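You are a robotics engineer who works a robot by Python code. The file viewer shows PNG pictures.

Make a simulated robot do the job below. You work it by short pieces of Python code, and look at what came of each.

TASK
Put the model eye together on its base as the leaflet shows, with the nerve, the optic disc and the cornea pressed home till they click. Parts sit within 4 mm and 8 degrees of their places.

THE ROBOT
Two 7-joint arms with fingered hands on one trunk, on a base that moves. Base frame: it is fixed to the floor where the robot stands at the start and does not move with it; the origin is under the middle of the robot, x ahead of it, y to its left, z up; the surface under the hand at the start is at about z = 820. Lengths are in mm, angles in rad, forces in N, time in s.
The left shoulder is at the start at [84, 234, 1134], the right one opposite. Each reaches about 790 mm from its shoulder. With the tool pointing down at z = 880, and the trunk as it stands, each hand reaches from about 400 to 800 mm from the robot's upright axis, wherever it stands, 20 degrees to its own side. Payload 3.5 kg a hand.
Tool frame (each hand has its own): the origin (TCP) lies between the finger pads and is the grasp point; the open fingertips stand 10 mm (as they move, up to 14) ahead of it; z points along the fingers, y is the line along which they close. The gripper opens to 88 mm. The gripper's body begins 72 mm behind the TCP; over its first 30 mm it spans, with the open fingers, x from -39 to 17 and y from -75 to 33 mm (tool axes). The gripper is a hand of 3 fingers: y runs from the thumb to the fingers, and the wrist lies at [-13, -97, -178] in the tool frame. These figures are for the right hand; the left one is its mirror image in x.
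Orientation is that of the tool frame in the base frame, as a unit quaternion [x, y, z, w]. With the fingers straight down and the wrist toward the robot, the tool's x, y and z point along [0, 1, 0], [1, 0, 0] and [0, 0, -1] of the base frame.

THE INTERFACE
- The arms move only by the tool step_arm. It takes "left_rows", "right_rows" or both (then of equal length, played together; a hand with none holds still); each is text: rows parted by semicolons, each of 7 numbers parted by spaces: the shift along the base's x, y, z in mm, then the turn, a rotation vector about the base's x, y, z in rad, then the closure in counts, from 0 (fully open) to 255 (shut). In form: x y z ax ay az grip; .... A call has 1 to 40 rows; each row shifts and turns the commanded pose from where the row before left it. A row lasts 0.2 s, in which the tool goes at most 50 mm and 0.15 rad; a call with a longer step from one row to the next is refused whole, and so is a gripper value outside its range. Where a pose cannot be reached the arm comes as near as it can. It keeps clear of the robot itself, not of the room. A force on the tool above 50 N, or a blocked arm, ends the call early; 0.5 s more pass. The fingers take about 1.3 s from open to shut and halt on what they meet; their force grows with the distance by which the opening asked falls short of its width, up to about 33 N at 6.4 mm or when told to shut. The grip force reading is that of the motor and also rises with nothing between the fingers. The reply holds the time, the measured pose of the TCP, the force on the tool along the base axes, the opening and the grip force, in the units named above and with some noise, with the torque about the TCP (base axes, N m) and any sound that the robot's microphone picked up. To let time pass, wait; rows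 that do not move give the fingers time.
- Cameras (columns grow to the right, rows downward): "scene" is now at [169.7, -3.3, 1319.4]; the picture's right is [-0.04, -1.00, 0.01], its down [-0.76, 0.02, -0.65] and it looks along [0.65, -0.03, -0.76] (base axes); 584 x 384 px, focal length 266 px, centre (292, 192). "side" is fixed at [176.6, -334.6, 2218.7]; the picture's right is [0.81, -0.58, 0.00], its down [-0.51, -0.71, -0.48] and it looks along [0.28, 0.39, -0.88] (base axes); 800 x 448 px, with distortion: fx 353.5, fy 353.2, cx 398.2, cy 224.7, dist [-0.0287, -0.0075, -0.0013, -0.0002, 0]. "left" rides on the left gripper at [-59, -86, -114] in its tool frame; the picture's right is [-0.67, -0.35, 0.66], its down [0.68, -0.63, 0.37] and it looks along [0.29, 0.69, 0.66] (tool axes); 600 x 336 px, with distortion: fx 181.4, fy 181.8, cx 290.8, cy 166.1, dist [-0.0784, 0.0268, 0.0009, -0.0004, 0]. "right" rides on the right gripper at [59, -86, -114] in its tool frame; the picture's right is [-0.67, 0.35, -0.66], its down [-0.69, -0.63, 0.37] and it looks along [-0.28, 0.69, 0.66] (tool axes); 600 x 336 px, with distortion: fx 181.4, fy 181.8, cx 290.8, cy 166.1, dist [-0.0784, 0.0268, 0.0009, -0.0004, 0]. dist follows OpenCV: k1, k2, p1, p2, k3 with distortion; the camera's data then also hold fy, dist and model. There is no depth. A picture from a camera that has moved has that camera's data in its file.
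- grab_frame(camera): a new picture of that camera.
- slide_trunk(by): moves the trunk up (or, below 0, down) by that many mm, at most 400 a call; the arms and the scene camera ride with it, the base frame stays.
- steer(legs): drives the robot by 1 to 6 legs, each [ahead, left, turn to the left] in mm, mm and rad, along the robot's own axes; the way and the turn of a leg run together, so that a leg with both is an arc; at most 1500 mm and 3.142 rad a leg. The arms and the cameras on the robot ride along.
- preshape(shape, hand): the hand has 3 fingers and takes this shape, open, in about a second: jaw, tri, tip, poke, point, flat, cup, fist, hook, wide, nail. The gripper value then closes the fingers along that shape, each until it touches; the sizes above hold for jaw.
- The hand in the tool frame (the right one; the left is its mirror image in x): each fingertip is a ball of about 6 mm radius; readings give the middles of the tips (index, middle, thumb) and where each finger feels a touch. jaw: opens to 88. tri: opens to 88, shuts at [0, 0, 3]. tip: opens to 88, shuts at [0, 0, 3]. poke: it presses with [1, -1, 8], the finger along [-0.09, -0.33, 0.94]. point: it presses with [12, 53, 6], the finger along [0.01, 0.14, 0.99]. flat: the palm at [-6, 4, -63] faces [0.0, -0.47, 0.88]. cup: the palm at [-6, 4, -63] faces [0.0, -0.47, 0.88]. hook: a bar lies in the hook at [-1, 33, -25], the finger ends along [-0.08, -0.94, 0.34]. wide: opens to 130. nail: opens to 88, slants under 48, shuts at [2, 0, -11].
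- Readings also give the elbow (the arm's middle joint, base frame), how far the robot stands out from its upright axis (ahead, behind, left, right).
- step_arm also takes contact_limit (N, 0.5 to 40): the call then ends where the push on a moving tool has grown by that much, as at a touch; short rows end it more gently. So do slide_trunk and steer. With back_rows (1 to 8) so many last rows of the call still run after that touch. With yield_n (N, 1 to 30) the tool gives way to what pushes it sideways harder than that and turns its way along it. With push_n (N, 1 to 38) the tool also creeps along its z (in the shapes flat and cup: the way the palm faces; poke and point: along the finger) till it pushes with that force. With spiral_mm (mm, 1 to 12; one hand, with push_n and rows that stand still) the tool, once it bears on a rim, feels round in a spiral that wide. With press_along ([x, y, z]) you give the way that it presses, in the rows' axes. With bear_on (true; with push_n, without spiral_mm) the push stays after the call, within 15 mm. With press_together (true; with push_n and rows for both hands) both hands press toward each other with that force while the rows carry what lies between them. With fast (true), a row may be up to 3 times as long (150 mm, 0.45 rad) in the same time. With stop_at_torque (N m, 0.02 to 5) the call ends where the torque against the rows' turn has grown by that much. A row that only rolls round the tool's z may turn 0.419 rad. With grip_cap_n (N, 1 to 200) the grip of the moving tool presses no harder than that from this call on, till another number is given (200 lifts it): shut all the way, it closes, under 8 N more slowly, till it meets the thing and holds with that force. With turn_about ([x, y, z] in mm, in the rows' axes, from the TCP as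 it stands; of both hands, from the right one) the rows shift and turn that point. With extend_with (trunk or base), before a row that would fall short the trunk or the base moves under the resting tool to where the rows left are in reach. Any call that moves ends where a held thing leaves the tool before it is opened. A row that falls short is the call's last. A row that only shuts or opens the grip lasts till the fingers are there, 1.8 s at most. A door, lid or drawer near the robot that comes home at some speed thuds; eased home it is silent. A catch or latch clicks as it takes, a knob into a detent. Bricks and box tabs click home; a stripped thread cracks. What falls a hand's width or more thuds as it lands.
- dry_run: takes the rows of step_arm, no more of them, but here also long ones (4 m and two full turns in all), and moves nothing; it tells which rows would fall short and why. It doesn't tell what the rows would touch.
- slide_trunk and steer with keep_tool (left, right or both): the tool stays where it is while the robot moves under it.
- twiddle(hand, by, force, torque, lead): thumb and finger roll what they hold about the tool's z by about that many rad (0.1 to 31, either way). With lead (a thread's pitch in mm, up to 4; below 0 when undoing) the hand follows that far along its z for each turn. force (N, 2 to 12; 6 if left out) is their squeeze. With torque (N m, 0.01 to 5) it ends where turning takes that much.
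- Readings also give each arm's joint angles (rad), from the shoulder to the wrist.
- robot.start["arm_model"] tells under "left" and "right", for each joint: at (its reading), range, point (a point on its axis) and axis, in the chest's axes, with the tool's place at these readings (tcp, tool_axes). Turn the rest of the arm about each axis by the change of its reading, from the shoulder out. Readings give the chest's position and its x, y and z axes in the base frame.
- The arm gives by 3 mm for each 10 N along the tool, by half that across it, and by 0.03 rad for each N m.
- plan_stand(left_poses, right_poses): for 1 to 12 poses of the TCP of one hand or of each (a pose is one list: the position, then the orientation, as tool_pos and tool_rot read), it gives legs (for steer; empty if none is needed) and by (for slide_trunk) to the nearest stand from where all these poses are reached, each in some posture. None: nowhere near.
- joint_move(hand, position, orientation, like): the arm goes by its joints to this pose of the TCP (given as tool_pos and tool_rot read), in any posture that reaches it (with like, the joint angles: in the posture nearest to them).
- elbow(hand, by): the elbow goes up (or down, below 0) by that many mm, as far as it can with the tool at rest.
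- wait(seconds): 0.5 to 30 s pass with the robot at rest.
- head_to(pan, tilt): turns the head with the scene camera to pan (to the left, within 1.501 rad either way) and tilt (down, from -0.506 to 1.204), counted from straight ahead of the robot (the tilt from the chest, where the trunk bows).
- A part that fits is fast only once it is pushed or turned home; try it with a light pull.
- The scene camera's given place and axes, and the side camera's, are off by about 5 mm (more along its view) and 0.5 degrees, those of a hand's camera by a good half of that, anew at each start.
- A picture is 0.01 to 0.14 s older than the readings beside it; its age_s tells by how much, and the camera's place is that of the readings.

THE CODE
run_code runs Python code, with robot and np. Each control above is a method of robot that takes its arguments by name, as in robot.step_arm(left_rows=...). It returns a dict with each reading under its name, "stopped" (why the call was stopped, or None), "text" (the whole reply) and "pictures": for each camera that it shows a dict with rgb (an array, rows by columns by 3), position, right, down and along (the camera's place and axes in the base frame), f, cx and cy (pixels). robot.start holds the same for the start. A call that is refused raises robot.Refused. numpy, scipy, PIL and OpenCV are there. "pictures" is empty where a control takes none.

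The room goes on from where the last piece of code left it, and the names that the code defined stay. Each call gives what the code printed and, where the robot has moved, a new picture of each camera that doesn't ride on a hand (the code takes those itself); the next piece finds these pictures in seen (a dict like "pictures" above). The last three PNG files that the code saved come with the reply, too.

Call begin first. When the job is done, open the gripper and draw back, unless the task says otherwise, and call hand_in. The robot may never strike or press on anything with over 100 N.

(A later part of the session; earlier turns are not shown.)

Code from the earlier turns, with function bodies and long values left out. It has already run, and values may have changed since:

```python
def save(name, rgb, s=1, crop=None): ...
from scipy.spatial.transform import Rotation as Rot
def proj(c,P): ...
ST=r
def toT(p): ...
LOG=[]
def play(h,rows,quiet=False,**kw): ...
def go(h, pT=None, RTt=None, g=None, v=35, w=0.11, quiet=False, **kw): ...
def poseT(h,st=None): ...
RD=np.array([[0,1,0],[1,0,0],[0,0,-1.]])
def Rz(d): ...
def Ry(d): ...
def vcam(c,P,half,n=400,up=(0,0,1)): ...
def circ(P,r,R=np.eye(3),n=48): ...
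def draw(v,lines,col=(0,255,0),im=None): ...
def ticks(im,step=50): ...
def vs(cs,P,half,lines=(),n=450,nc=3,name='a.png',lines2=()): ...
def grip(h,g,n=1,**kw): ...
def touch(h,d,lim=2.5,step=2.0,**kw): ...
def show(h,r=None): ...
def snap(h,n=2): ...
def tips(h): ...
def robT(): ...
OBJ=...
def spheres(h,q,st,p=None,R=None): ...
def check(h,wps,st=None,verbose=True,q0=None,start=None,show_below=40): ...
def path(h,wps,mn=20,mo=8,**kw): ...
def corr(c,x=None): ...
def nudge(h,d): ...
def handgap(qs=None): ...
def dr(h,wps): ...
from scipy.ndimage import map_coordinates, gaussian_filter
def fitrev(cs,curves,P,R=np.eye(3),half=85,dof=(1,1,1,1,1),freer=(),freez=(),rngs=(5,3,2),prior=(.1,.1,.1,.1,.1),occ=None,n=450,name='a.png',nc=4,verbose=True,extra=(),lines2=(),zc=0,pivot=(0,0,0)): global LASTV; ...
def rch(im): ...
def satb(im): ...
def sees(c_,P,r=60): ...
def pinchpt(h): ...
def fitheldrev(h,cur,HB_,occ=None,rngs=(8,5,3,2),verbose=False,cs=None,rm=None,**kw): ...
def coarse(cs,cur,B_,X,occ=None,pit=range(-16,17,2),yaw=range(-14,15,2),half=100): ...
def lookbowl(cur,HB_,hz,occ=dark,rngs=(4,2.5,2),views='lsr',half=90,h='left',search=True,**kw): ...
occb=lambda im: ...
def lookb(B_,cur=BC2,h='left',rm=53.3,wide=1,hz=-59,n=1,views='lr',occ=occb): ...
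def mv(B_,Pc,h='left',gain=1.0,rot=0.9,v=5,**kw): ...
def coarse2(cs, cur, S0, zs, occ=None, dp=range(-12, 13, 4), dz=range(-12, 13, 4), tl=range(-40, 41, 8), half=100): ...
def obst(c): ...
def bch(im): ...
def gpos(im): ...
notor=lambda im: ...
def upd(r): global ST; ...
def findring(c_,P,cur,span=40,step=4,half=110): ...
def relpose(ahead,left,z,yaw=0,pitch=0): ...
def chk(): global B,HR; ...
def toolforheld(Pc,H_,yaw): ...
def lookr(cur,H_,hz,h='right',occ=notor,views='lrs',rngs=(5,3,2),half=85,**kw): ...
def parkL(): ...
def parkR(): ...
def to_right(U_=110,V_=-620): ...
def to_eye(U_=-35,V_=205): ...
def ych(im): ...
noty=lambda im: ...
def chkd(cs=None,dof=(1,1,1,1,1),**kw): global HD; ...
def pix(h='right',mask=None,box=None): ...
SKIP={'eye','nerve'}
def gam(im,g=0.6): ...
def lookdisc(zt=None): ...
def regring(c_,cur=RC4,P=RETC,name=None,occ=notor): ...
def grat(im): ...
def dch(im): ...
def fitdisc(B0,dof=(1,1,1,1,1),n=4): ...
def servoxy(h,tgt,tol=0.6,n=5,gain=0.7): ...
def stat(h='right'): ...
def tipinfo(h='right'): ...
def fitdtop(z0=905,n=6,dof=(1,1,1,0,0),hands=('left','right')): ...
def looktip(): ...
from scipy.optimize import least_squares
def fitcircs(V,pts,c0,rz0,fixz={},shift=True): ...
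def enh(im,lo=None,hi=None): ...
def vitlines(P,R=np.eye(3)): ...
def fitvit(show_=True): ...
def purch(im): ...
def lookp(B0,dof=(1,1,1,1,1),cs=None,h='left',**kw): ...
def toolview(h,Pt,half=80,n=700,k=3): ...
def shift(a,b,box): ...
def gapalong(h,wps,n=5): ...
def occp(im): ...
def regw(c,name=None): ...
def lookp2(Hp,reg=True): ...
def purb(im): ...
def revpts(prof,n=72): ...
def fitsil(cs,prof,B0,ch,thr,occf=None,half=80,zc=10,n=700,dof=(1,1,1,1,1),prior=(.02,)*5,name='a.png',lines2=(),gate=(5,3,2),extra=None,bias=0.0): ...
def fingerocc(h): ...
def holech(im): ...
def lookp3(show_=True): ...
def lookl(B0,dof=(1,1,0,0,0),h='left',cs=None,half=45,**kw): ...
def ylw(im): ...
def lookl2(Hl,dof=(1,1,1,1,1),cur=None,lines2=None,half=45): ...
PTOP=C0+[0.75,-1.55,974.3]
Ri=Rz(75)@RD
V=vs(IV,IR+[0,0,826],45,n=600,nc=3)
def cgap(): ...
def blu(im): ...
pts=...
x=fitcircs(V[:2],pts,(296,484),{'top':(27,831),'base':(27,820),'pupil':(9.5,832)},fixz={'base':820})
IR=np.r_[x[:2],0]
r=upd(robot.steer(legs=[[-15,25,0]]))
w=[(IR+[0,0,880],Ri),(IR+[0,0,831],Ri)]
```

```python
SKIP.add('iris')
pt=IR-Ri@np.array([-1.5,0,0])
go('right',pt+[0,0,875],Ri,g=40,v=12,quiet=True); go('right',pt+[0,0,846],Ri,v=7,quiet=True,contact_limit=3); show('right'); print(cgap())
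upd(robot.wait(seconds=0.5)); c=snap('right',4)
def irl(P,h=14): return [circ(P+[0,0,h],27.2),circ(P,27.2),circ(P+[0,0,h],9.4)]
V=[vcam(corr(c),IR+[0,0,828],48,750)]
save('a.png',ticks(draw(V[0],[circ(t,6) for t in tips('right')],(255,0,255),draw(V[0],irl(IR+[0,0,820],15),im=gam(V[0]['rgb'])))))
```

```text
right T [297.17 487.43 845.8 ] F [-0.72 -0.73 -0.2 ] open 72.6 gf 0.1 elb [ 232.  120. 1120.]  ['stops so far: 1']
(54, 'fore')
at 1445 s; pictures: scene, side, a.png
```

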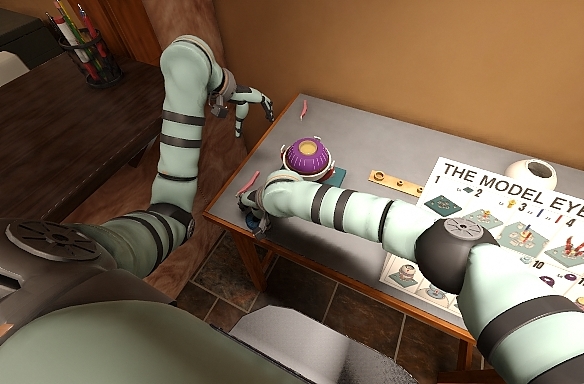

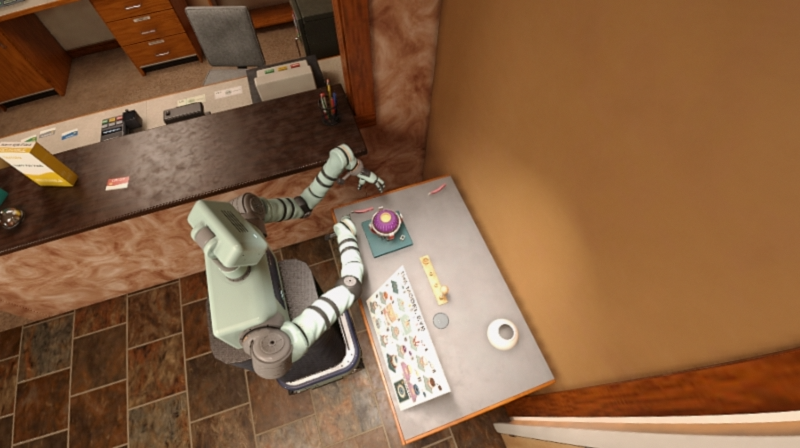

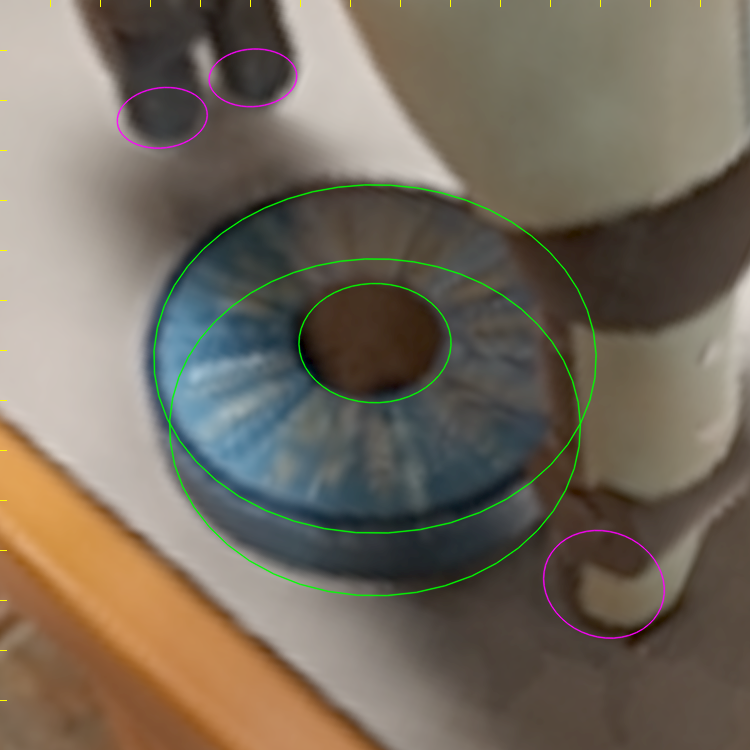

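```python
go('right',pt+[-0.5,1,831.8],Ri,g=60,v=4,quiet=True,contact_limit=2.5); show('right')
grip('right',170,1,grip_cap_n=5); grip('right',170,2); show('right'); print(ST['right_fingertips'])
go('right',poseT('right')[0]+[0,0,14],v=4,quiet=True); upd(robot.wait(seconds=0.5)); show('right')
c=snap('right',4); T=poseT('right'); Pi=T[0]+T[1]@np.array([-1.5,0,12.])
V=[vcam(corr(c),Pi+[0,0,8],48,750)]
save('a.png',ticks(draw(V[0],[circ(t,6) for t in tips('right')],(255,0,255),draw(V[0],irl(Pi,13.5),im=gam(V[0]['rgb'])))))
```

```text
right T [296.29 488.64 831.7 ] F [ 0.46 -0.49 -0.1 ] open 65.6 gf 0.1 elb [ 225.  128. 1114.]  ['stops so far: 1']
right T [296.26 488.73 831.9 ] F [ 0.14  0.25 -0.6 ] open 50.2 gf 4.6 elb [ 225.  128. 1114.]  ['left_mean force: [-0.17, -0.06, -0.31]', 'right_mean force: [-0.06, -0.33, 0.02]', 'right_touch: [[3.7, 27.3, 3.1], [-9.8, 27.2, 2.5], [-0.6, -28.8, 1.5]]', 'stops so far: 1']
[[4.9, 31.2, 3.9], [-9.3, 31.1, 3.9], [-0.3, -32.2, 3.3]]
right T [297.48 487.42 845.9 ] F [0.17 0.47 0.4 ] open 50.2 gf 4.7 elb [ 232.  122. 1122.]  ['left_mean force: [-0.23, -0.4, 0.05]', 'right_mean force: [-0.39, 0.05, -0.47]', 'right_touch: [[4.8, 27.4, 3.0], [-9.6, 27.1, 2.9], [0.4, -28.1, 1.1]]', 'stops so far: 1']
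at 1449 s; pictures: scene, side, a.png
```

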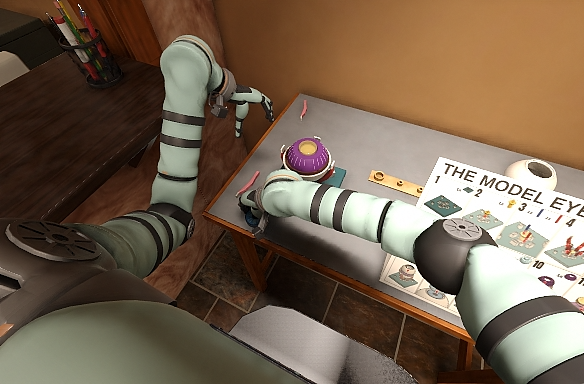

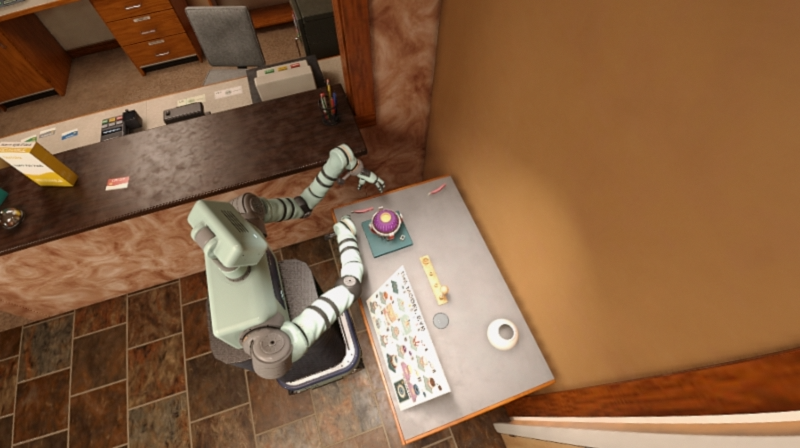

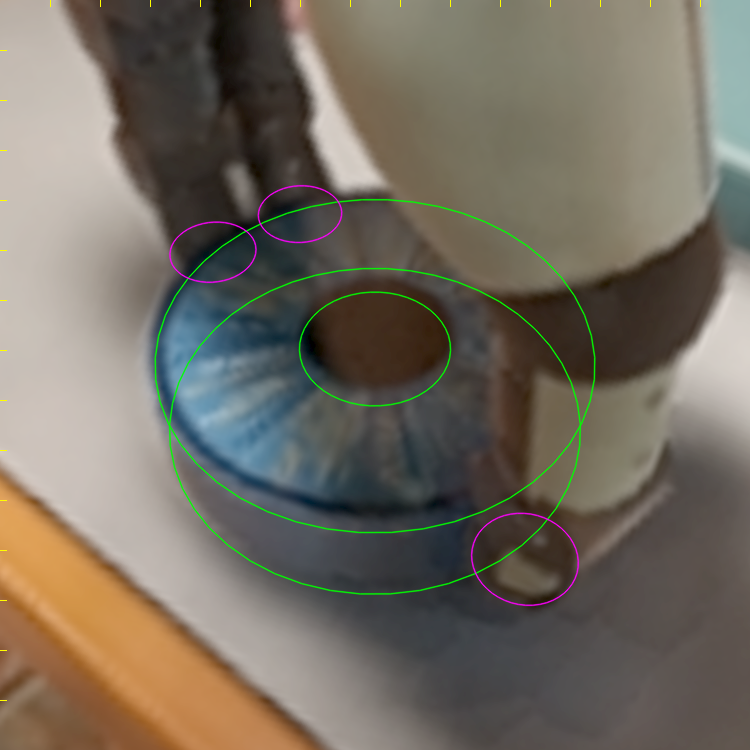

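```python
Re=Rz(46.6)@RD
tgt=PTOP*[1,1,0]-Re@np.array([-1.5,0,0])+[0,0,0]
w=[(np.array([300,470,900.]),Ri),(np.array([315,400,1015.]),Rz(65)@RD),(tgt+[0,0,1015],Re)]
check('right',w); dr('right',w); gapalong('right',w)
for p,R in w: r=go('right',p,R,v=18,w=0.07,quiet=True); assert not r['stopped']
show('right'); print(cgap())
upd(robot.wait(seconds=0.5))
cl=regw(snap('left',3),'b.png'); cr=regw(snap('right',3),'c.png')
T=poseT('right'); Pi=T[0]+T[1]@np.array([-1.5,0,12.])
V=vs([cl,cr],PTOP+[0,0,20],55,n=700,nc=2,lines=irl(Pi,14),lines2=[circ(PTOP,27.2)])
```

```text
[300. 470. 900.] ik 0.000 {'ftable': (34, 'finger')} elb [ 260.   96. 1151.] q [ 1.41 -0.08 -1.49  1.2   1.3  -0.85  0.62]
[ 315.  400. 1015.] ik 0.000 {} elb [ 298.   22. 1228.] q [ 1.58  0.25 -1.38  1.66  1.38 -1.11  1.04]
[ 455.  417. 1015.] ik 0.000 {'eye': (21, 'finger')} elb [ 284.   75. 1223.] q [ 1.62  0.07 -1.34  1.03  1.48 -1.07  0.88]
every row is in reach
min gap (51, 'finger', 'finger', [455.0, 417.0, 1015.0])
right T [ 454.87  417.72 1013.5 ] F [-0.51 -0.05 -0.3 ] open 50.4 gf 5.3 elb [ 284.   73. 1224.]  ['right_touch: [[4.3, 27.0, 3.1], [-8.9, 27.6, 2.4], [0.0, -26.8, 1.0]]', 'stops so far: 1']
(54, 'fore')
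left white rim seen at [ 0.61 -0.92]
right white rim seen at [ 0.49 -0.3 ]
at 1456 s; pictures: scene, side, b.png, c.png, a.png
```

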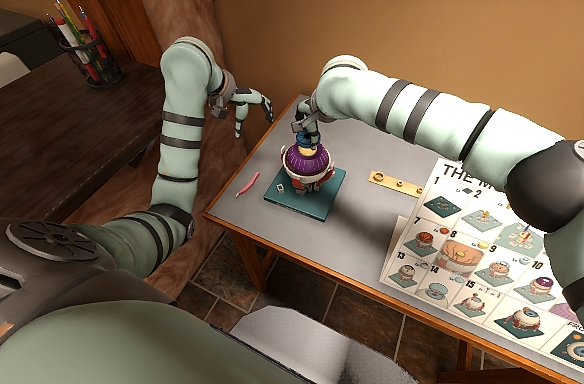

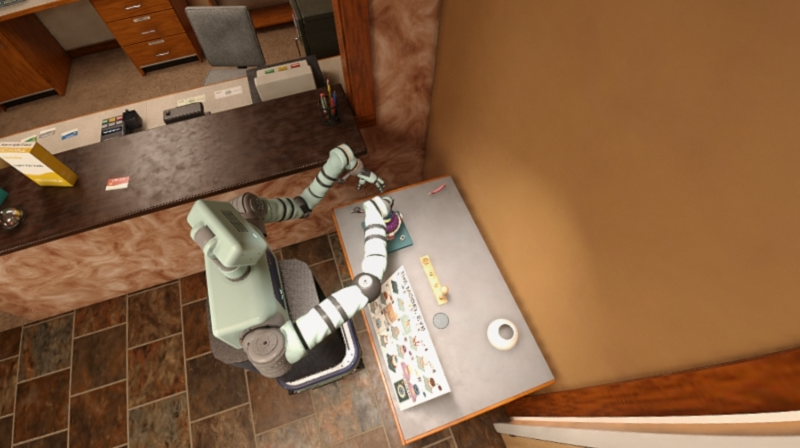

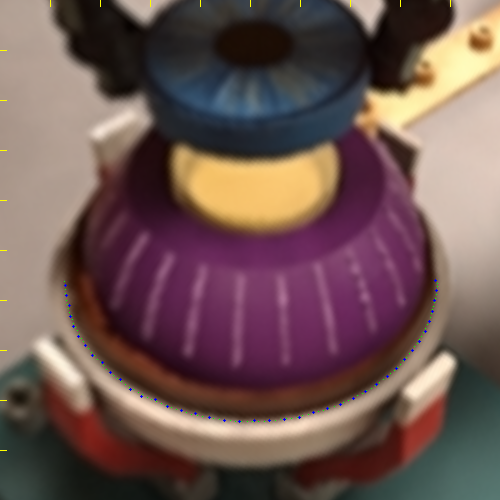

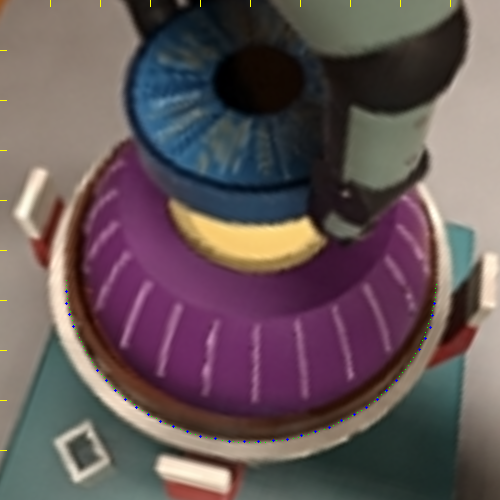

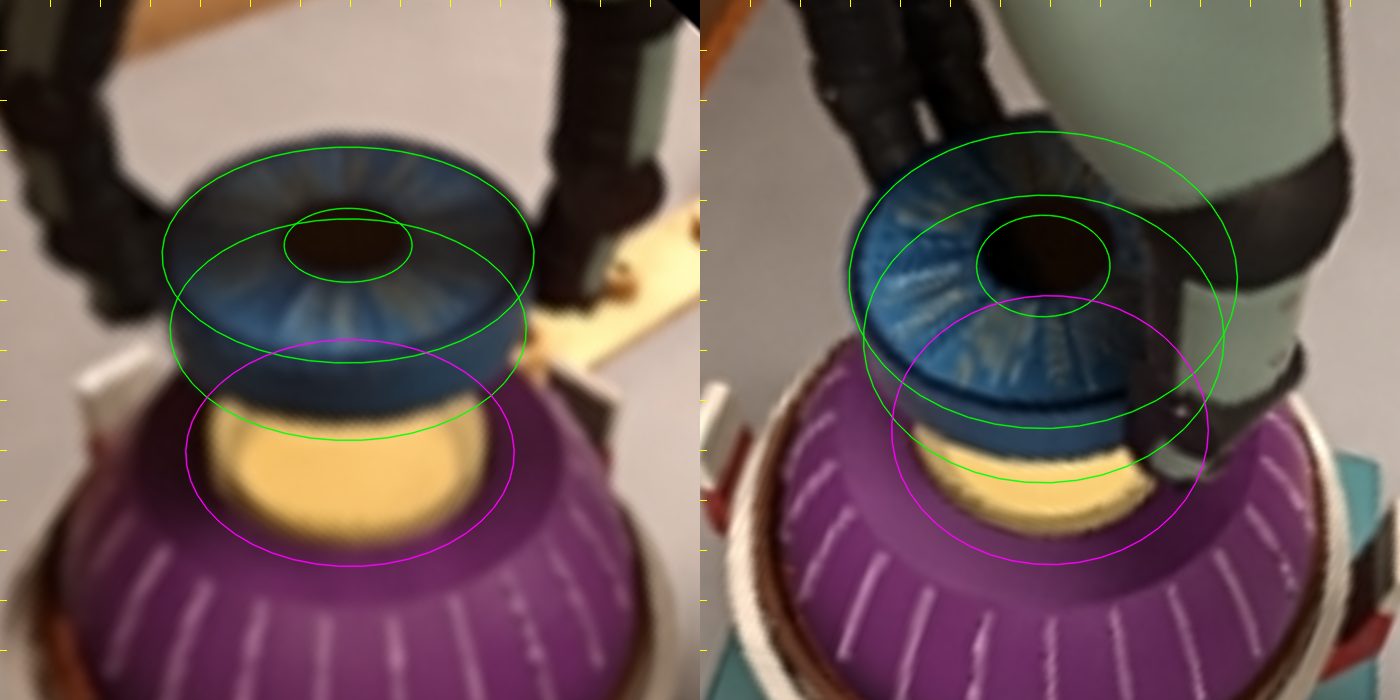

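```python
def blu(im):
    a=gaussian_filter(np.asarray(im,np.float32),(1.5,1.5,0)); return np.clip((a[...,2]-a[...,0])/(a.sum(-1)/3+10),-0.15,0.3)
def blu2(im):
    a=gaussian_filter(np.asarray(im,np.float32),(1.5,1.5,0)); return -np.clip(a[...,0],30,110)/200
def pupch(im):
    a=gaussian_filter(np.asarray(im,np.float32),(1.5,1.5,0)); return -np.clip(a[...,2],10,50)/100
IC=[dict(r=27.2,z=0,ch=blu2,pol=1,arc=(0.2,1),thr=0.002),dict(r=27.2,z=12.5,ch=blu,pol=1,arc=(-1,0.0),thr=0.001),dict(r=9.4,z=12.5,ch=pupch,pol=1,thr=0.002)]
def looki(B0,dof=(1,1,1,1,1),cs=None,**kw):
    cs=cs or [regw(snap('left',3)),regw(snap('right',3))]
    B_=fitrev(cs,IC,*B0,dof=dof,half=50,n=700,zc=0,rngs=(4,3,2),prior=(.05,)*5,occ=occp,lines2=[circ(PTOP,27.2)],**kw)
    print('  rel. purple top',B_[0]-PTOP,'TCP',poseT('right')[0]-PTOP,ST.get('right_touch'),toT(ST['right_contact_force'])); return B_
Bi=looki((Pi+[0,0,3],np.eye(3)),cs=[cl,cr],freez=[1,2],freer=[0,1,2])
```

```text
fit [ 457.44  415.72 1004.47] axis deg [-0.09  4.63] r [np.float64(27.0), np.float64(25.3), np.float64(9.4)] z [np.float64(0.0), np.float64(10.7), np.float64(11.5)] med px 0.25 n [168, 85]
  rel. purple top [ 1.02 -0.34 30.17] TCP [-1.62  1.86 39.  ] [[3.3, 27.1, 3.4], [-8.8, 25.6, 2.5], [-0.6, -28.1, 0.8]] [-0.36 -0.21 -0.8 ]
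at 1456 s; pictures: a.png
```

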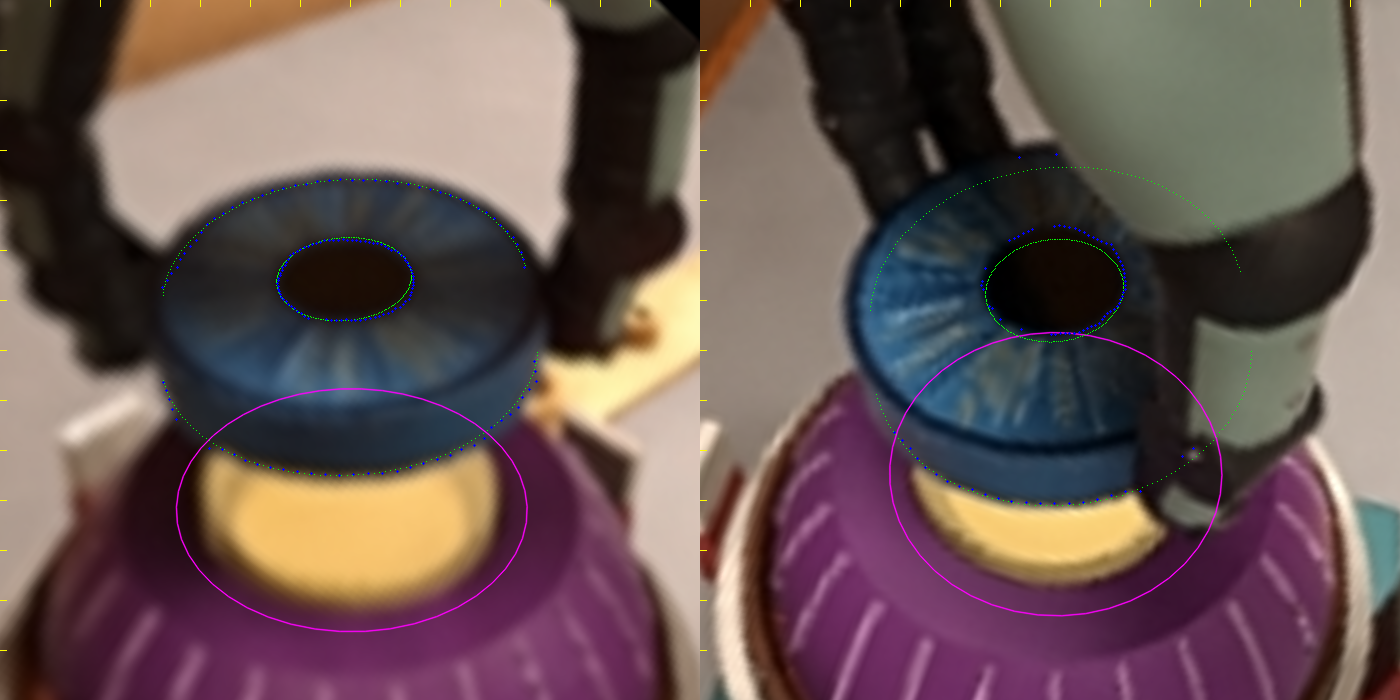

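```python
V=[vcam(corr(c_),Pi+[0,0,3],50,700) for c_ in (cl,cr)]
def fitpose(V,curves,B0):
    def f(x):
        p=B0[0]+x[:3]; R=Rot.from_rotvec([x[3]/50,x[4]/50,0]).as_matrix()@B0[1]; out=[]
        for (r_,z,L) in curves:
            for j,pl in enumerate(L):
                C=proj(V[j],p+circ(np.array([0,0,z*x[5] if False else z]),r_)@R.T)
                t=np.linspace(0,len(C)-1,1500); C=np.c_[np.interp(t,np.arange(len(C)),C[:,0]),np.interp(t,np.arange(len(C)),C[:,1])]; m=C.mean(0)
                for px in pl:
                    d=np.linalg.norm(C-px,axis=1); i=d.argmin(); out.append(np.sign(np.linalg.norm(px-m)-np.linalg.norm(C[i]-m))*d[i])
        return np.r_[out,0.1*x[:5]]
    s=least_squares(f,np.zeros(5),diff_step=None,x_scale=1.0,jac='3-point'); x=s.x
    p=B0[0]+x[:3]; R=Rot.from_rotvec([x[3]/50,x[4]/50,0]).as_matrix()@B0[1]; print('pose',p,'axis',np.degrees(R[:2,2]),'rms px %.1f'%np.sqrt(np.mean(s.fun**2))); return p,R
for hgt in (11,12,13):
    cur=[(27.3,hgt,[[(152,292),(547,290),(350,167),(350,412)],[(145,300),(355,447),(350,141),(200,395),(190,195)]]),(27.3,0,[[(350,476),(220,450),(480,440)],[(355,505),(230,465)]]),(9.5,hgt,[[(276,279),(413,279),(345,237),(345,321)],[(282,280),(425,278),(353,225),(353,335)]])]
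    Bi=fitpose(V,cur,(Pi+[0,0,3],np.eye(3))); print(Bi[0]-PTOP)
```

```text
pose [ 457.93  416.8  1005.73] axis [-2.56  1.32] rms px 5.4
[ 1.5   0.75 31.43]
pose [ 457.96  416.76 1004.9 ] axis [-2.24  1.08] rms px 4.9
[ 1.53  0.7  30.6 ]
pose [ 458.23  416.85 1003.98] axis [-2.45  0.11] rms px 4.8
[ 1.8   0.79 29.68]
at 1456 s; pictures: none, as the robot has not moved
```

```python
p,R=poseT('right'); go('right',p+[-1.2,-0.5,-21],v=6,quiet=True,contact_limit=2); show('right')
def viewi(dz):
    cl=regw(snap('left',3)); cr=regw(snap('right',3))
    return vs([cl,cr],PTOP+[0,0,dz+4],45,n=700,nc=2,lines=irl(PTOP+[0,0,dz],12.5))
V=viewi(9.2)
```

```text
right T [455.24 416.79 994.3 ] F [-0.38 -0.11  0.4 ] open 50.9 gf 4.9 elb [ 283.   74. 1214.]  ['right_touch: [[2.9, 26.9, 3.3], [-8.0, 26.1, 2.4], [0.1, -28.1, 1.2]]', 'stops so far: 1']
left white rim seen at [ 0.65 -0.82]
right white rim seen at [ 1.29 -0.88]
at 1457 s; pictures: scene, side, a.png
```

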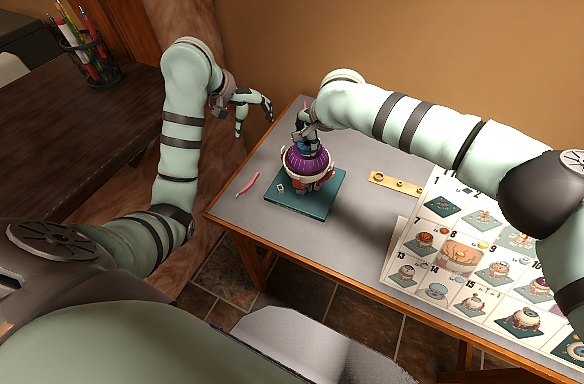

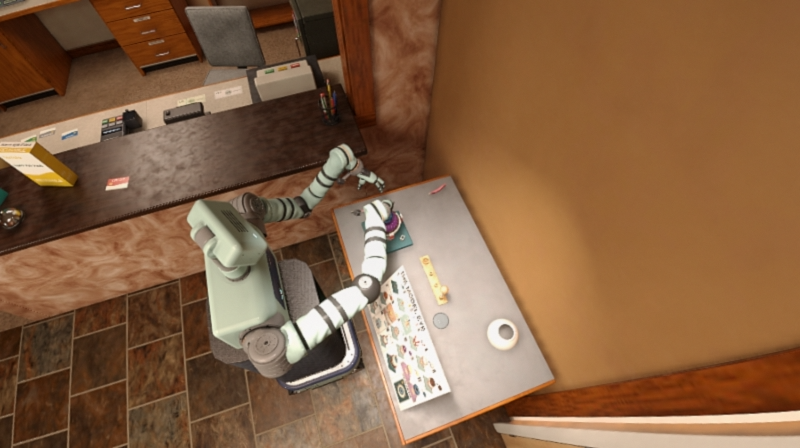

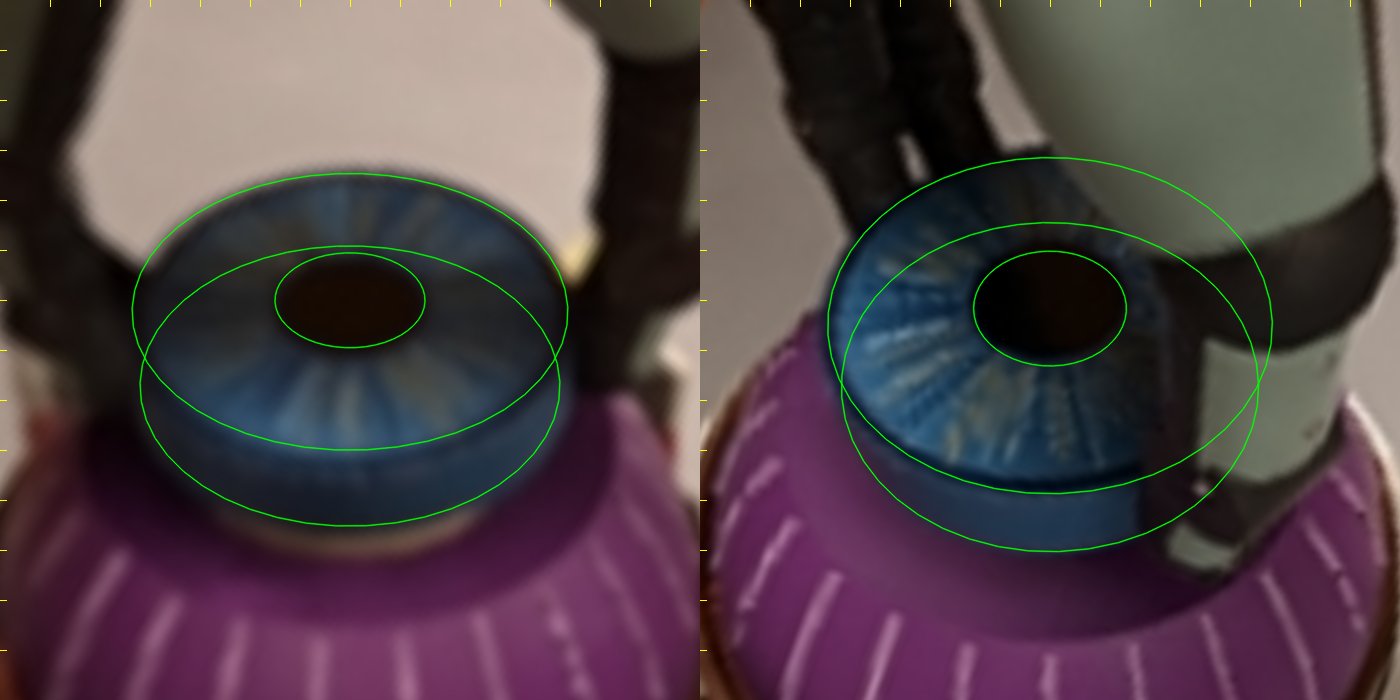

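```python
r=touch('right',[0,0,-12],lim=1.6,step=1.0); upd(robot.wait(seconds=0.5)); show('right')
V=viewi(0)
```

```text
right T [452.31 417.91 987.4 ] F [1.24 0.05 0.4 ] open 51.5 gf 5.0 elb [ 285.   75. 1207.] STOP stopped in row 10 (right hand): the force on the tool changed by as much as was asked; the commanded pose now lies on the row's line, as far along as  ['right_touch: [[2.6, 26.9, 2.5], [-8.1, 27.1, 2.4], [-0.4, -26.7, 1.2]]', 'stops so far: 1']
right T [452.31 417.91 987.3 ] F [ 0.56 -0.15 -0.5 ] open 48.7 gf 4.7 elb [ 285.   75. 1207.]  ['left_mean force: [-0.13, 0.25, -0.36]', 'right_mean force: [0.03, 0.32, 0.26]', 'right_touch: [[4.2, 27.1, 2.7], [-8.1, 25.7, 2.8], [-0.6, -27.6, 1.8]]', 'stops so far: 1']
left white rim seen at [ 0.59 -0.88]
right white rim seen at [0.93 0.31]
at 1460 s; pictures: scene, side, a.png
```

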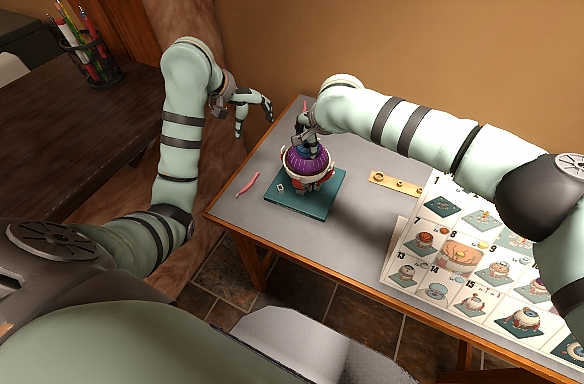

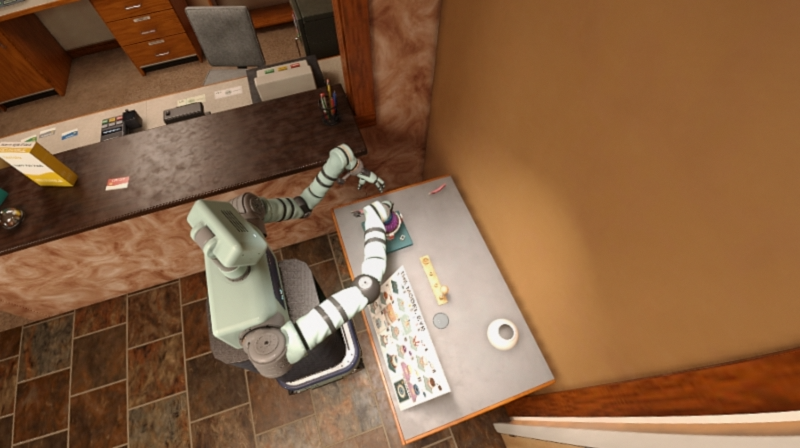

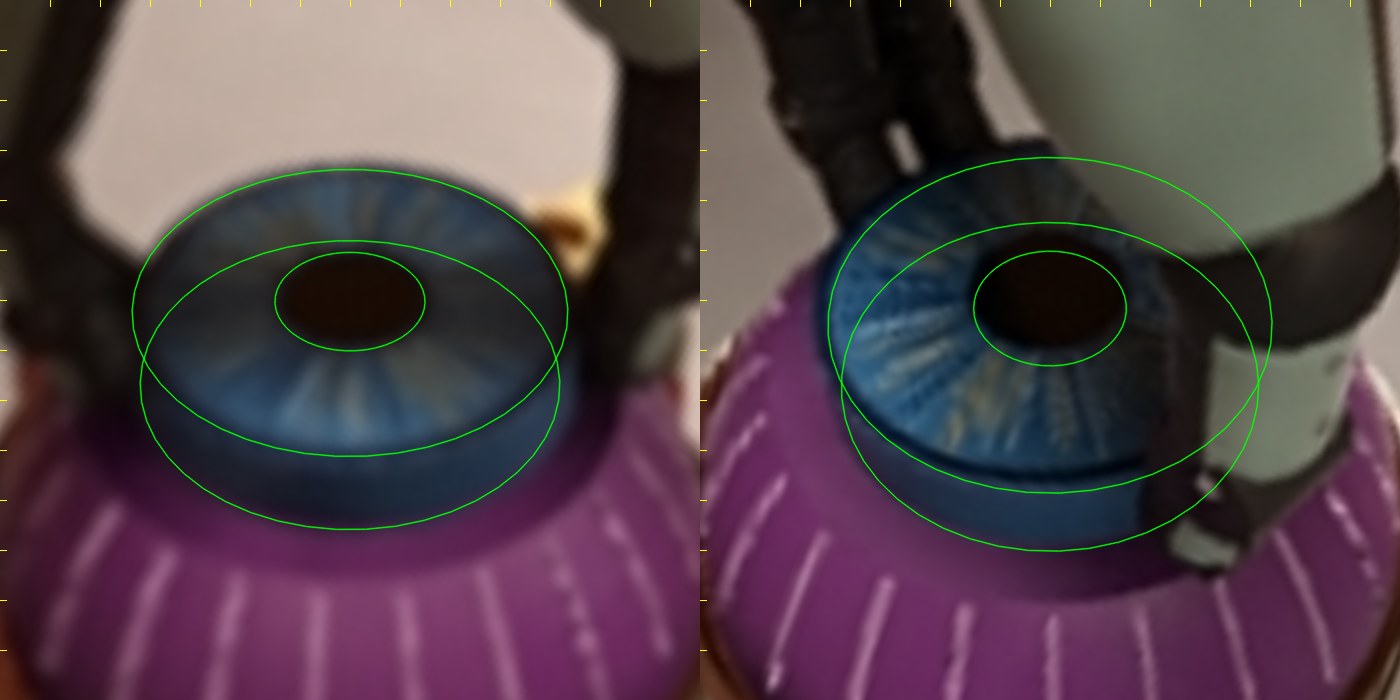

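```python
nudge('right',[0,0,-1.0]); show('right')
nudge('right',[0,0,-0.7]); show('right')
V=viewi(0)
```

```text
right T [452.31 417.91 987.3 ] F [0.93 0.38 0.5 ] open 48.7 gf 5.1 elb [ 285.   75. 1207.]  ['left_mean force: [-0.34, -0.07, 0.16]', 'right_mean force: [-0.07, 0.22, 0.2]', 'right_touch: [[3.9, 27.0, 2.7], [-8.6, 25.7, 1.9], [0.9, -27.7, 0.8]]', 'stops so far: 1']
right T [453.46 417.2  985.5 ] F [ 0.18 -0.26  1.5 ] open 48.6 gf 5.0 elb [ 279.   73. 1208.]  ['left_mean force: [-0.23, 0.05, -0.73]', 'right_mean force: [0.75, -0.2, 2.24]', 'right_touch: [[3.9, 27.1, 3.9], [-8.2, 27.4, 3.2], [0.1, -28.0, 0.2]]', 'stops so far: 1']
left white rim seen at [ 0.54 -0.83]
right white rim seen at [ 1.01 -0.09]
at 1462 s; pictures: scene, side, a.png
```

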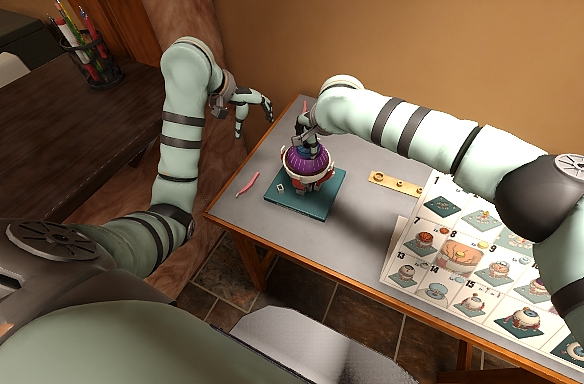

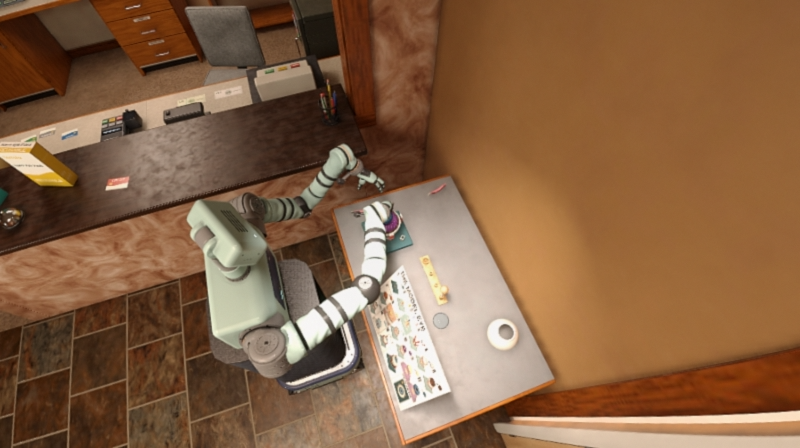

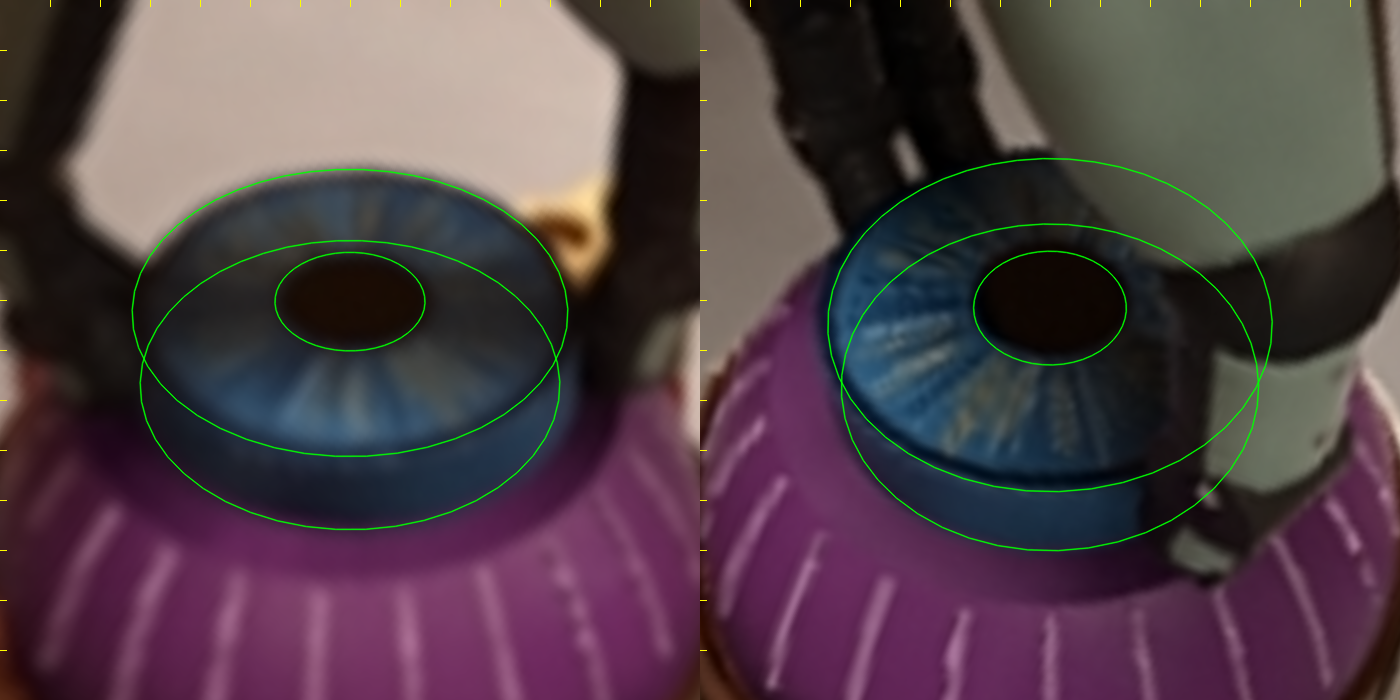

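```python
nudge('right',[0,0,1.0])
play('right',[[0]*6+[120],[0]*6+[105],[0]*6+[90],[0]*6+[70],[0]*6+[60],[0]*6+[60]],quiet=True); show('right')
p,R=poseT('right'); go('right',p+[0,0,12],v=4,quiet=True); go('right',p+[0,0,45],g=10,v=10,quiet=True); upd(robot.wait(seconds=0.5))
V=viewi(0.5)
```

```text
right T [453.41 417.71 986.1 ] F [ 0.18 -0.26  0.4 ] open 65.8 gf 0.0 elb [ 282.   77. 1209.]  ['left_mean force: [0.15, 0.11, -0.11]', 'right_mean force: [0.09, -0.28, 0.16]', 'stops so far: 1']
left white rim seen at [ 0.58 -0.9 ]
right white rim seen at [1.14 0.67]
at 1468 s; pictures: scene, side, a.png
```

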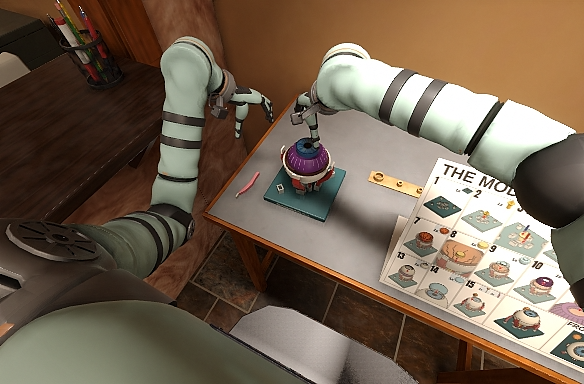

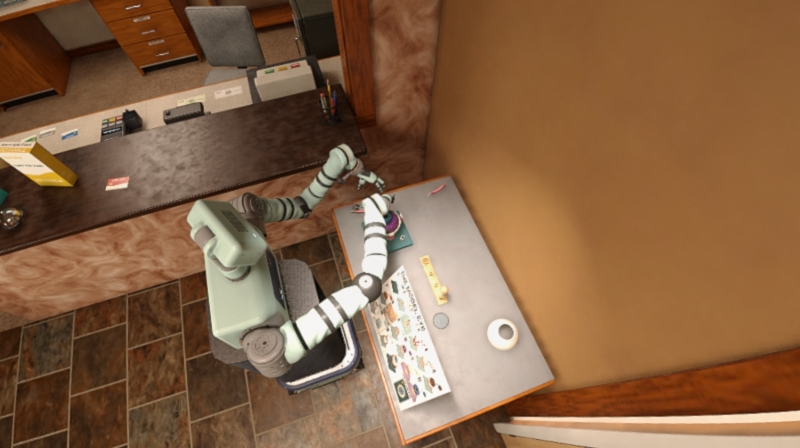

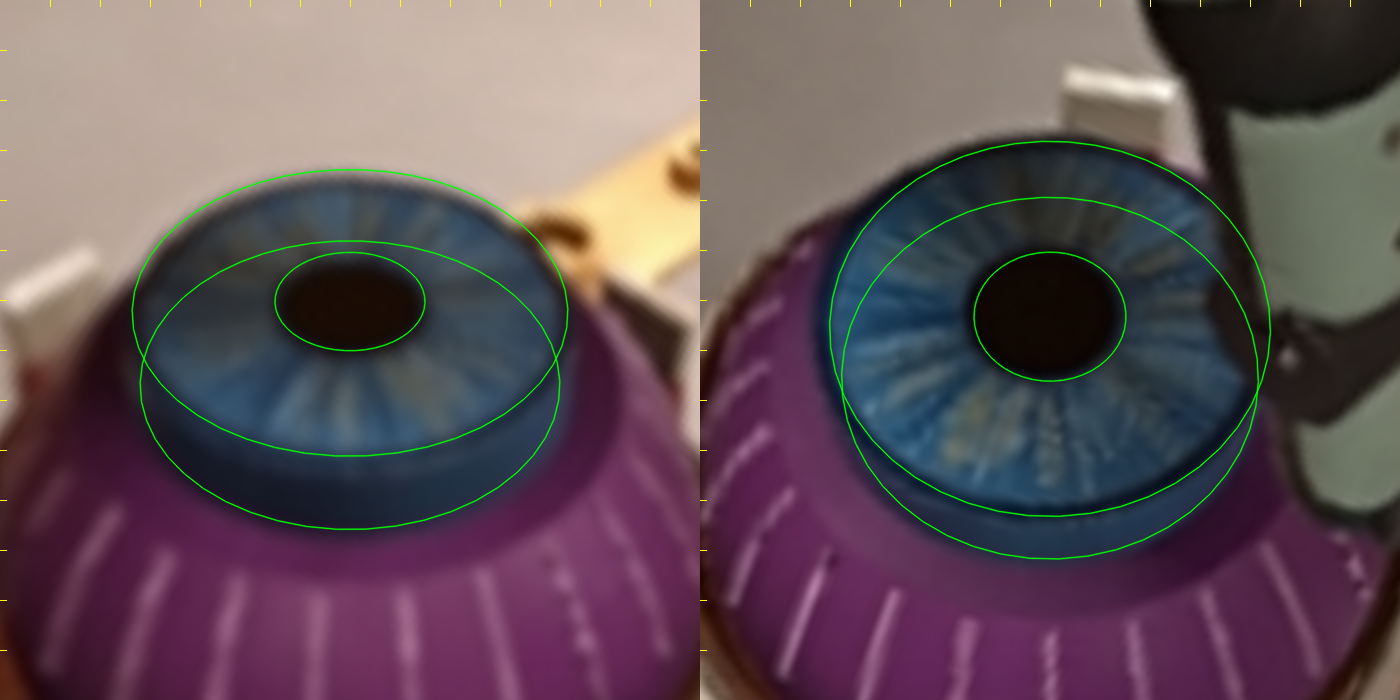

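```python
OBJ.pop('iris',None); OBJ['eye']=[455.7,417.6,61,988]; SKIP.clear(); SKIP.add('nerve')
print([(round(l['time']),np.round(toT(np.r_[l['robot x, y, heading'][:2],0])[:2]).tolist(),round(np.degrees(l['robot x, y, heading'][2])+16.4),l['stands out']) for a,l in zip(LOG[:-1],LOG[1:]) if 'robot x, y, heading' in l and 'robot x, y, heading' in a and np.abs(np.array(l['robot x, y, heading'])-a['robot x, y, heading']).max()>15 and l['time']>700])
```

```text
[(716, [-132.0, 46.0], 0, [674.0, 262.0, 474.0, 415.0]), (743, [22.0, 131.0], 0, [574.0, 261.0, 372.0, 429.0]), (783, [-101.0, 97.0], 0, [650.0, 261.0, 411.0, 431.0]), (827, [-178.0, -737.0], 89, [497.0, 265.0, 519.0, 516.0]), (829, [107.0, -729.0], 90, [497.0, 264.0, 516.0, 519.0]), (831, [110.0, -621.0], 90, [499.0, 262.0, 519.0, 517.0]), (996, [-148.0, -611.0], -1, [509.0, 258.0, 378.0, 577.0]), (1001, [-135.0, 209.0], 0, [509.0, 258.0, 379.0, 575.0]), (1002, [-36.0, 202.0], 0, [511.0, 260.0, 380.0, 577.0]), (1045, [-140.0, 202.0], 0, [493.0, 257.0, 411.0, 585.0]), (1053, [-160.0, -626.0], 88, [494.0, 260.0, 413.0, 585.0]), (1058, [112.0, -617.0], 88, [494.0, 257.0, 411.0, 587.0]), (1114, [-146.0, -618.0], 0, [492.0, 255.0, 414.0, 585.0]), (1119, [-127.0, 194.0], -1, [492.0, 254.0, 415.0, 584.0]), (1122, [-33.0, 205.0], -1, [494.0, 265.0, 416.0, 584.0]), (1241, [-33.0, 45.0], -1, [514.0, 265.0, 369.0, 587.0]), (1243, [20.0, 52.0], 0, [511.0, 253.0, 371.0, 585.0]), (1423, [-34.0, 48.0], 0, [519.0, 265.0, 384.0, 381.0]), (1425, [-36.0, 212.0], 0, [523.0, 265.0, 386.0, 379.0]), (1438, [-34.0, 188.0], 0, [549.0, 265.0, 485.0, 317.0]), (1441, [-49.0, 208.0], 1, [547.0, 265.0, 449.0, 313.0])]
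at 1468 s; pictures: none, as the robot has not moved
```

```python
parkR()
wl=[(np.array([440,500,1045.]),Rz(-18)@RD),(np.array([435,460,1070.]),Rz(-15)@RD),(np.array([425,430,1130.]),Rz(-10)@Ry(-15)@RD)]
check('left',wl,show_below=80); dr('left',wl)
for p,R in wl:
    path('left',[(p,R)],mn=35,v=20); print(cgap())
print(ST['stands out'])
```

```text
right T [ 393.53  -67.02 1201.6 ] F [ 0.29 -0.64 -0.3 ] open 82.5 gf 0.1 elb [  95. -299. 1335.]  ['stops so far: 1']
[ 440.  500. 1045.] ik 0.000 {'counter': (66, 'fore'), 'mW': (62, 'finger'), 'eye': (39, 'finger')} elb [ 161.  551. 1008.] q [ 0.58  0.39  0.24  1.96  1.47 -2.4   0.78]
[ 435.  460. 1070.] ik 0.000 {'counter': (79, 'upper'), 'eye': (55, 'finger')} elb [ 178.  547. 1020.] q [ 0.64  0.4   0.12  2.03  1.54 -2.52  1.07]
[ 425.  430. 1130.] ik 0.000 {} elb [ 184.  529. 1018.] q [ 0.66  0.34  0.11  2.26  1.37 -2.47  1.16]
every row is in reach
left T [ 439.96  502.36 1044.8 ] F [-1.06  0.42 -0.4 ] open 79.2 gf 0.0 elb [ 157.  552. 1011.]  ['stops so far: 1']
(79, 'upper')
left T [ 436.26  459.68 1069.2 ] F [0.02 0.63 0.7 ] open 79.2 gf 0.0 elb [ 174.  561. 1025.]  ['stops so far: 1']
(67, 'upper')
left T [ 424.01  429.07 1131.4 ] F [0.05 0.54 0.  ] open 79.2 gf 0.2 elb [ 182.  550. 1024.]  ['stops so far: 1']
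(81, 'upper')
[533.0, 265.0, 401.0, 583.0]
at 1480 s; pictures: scene, side
```

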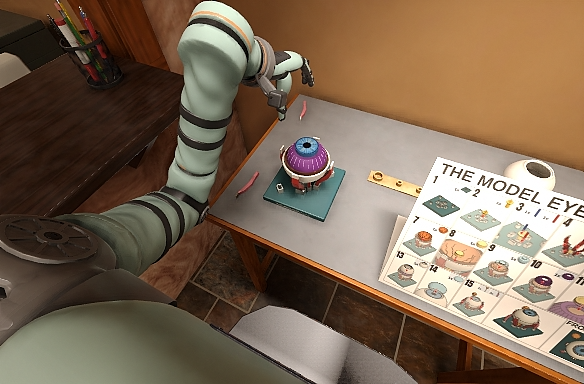

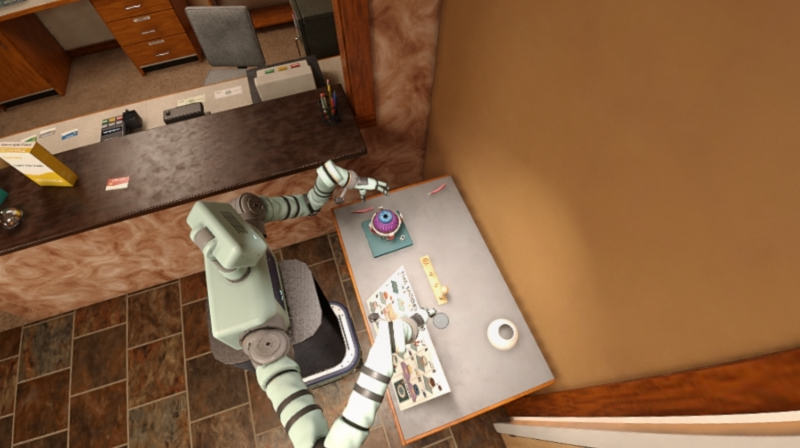

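```python
to_right(); show('left'); show('right'); print(ST['stands out'],ST['chest position'])
```

```text
robot [-134.99  207.53    0.13]  ['stops so far: 1']
robot [-150.1  -614.9    90.54]  ['stops so far: 1']
robot [ 105.6  -617.72   90.2 ]  ['stops so far: 1']
left T [-111.9  -145.41 1131.6 ] F [ 0.12 -0.07 -0.7 ] open 79.2 gf 0.2 elb [-233. -391. 1023.]  ['stops so far: 1']
right T [ 386.32 -177.45 1200.  ] F [-0.95  0.03  0.3 ] open 82.5 gf 0.1 elb [ 619. -476. 1336.]  ['stops so far: 1']
[533.0, 256.0, 399.0, 585.0] [-72.3, -635.9, 1232.4]
at 1494 s; pictures: scene, side
```

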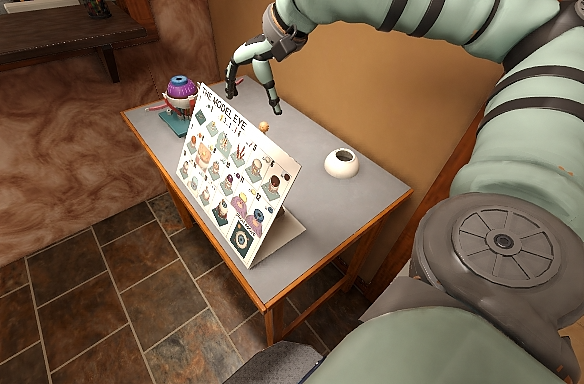

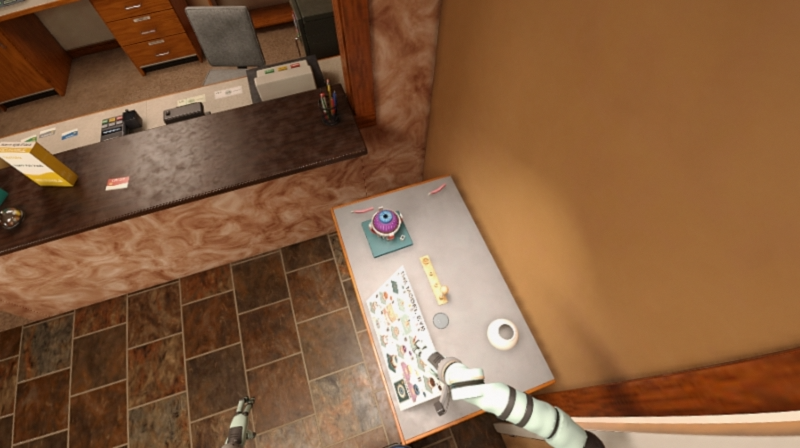

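```python
DM=np.array([742,-142,0.]); Rd=Rz(60)@RD
w=[(np.array([600,-200,1190.]),Rz(75)@RD),(np.array([690,-190,1020.]),Rd),(DM+[0,0,950],Rd),(DM+[0,0,865],Rd)]
check('right',w,show_below=90); dr('right',w)
```

```text
[ 600. -200. 1190.] ik 0.000 {'door': (75, 'upper')} elb [ 629. -584. 1348.] q [ 1.35  2.03 -1.18  1.92  1.94 -1.24  0.94]
[ 690. -190. 1020.] ik 0.000 {'door': (66, 'fore')} elb [ 638. -545. 1318.] q [ 1.09  1.89 -1.46  1.74  1.43 -0.74  1.16]
[ 742. -142.  950.] ik 0.000 {'dome': (64, 'finger'), 'door': (52, 'fore')} elb [ 634. -480. 1264.] q [ 1.01  1.61 -1.51  1.29  1.58 -0.55  0.85]
[ 742. -142.  865.] ik 0.000 {'dome': (-7, 'finger'), 'door': (54, 'fore'), 'ftable': (35, 'finger')} elb [ 624. -454. 1214.] q [ 0.9   1.43 -1.55  1.12  1.48 -0.37  0.87]
every row is in reach
at 1494 s; pictures: scene, side
```

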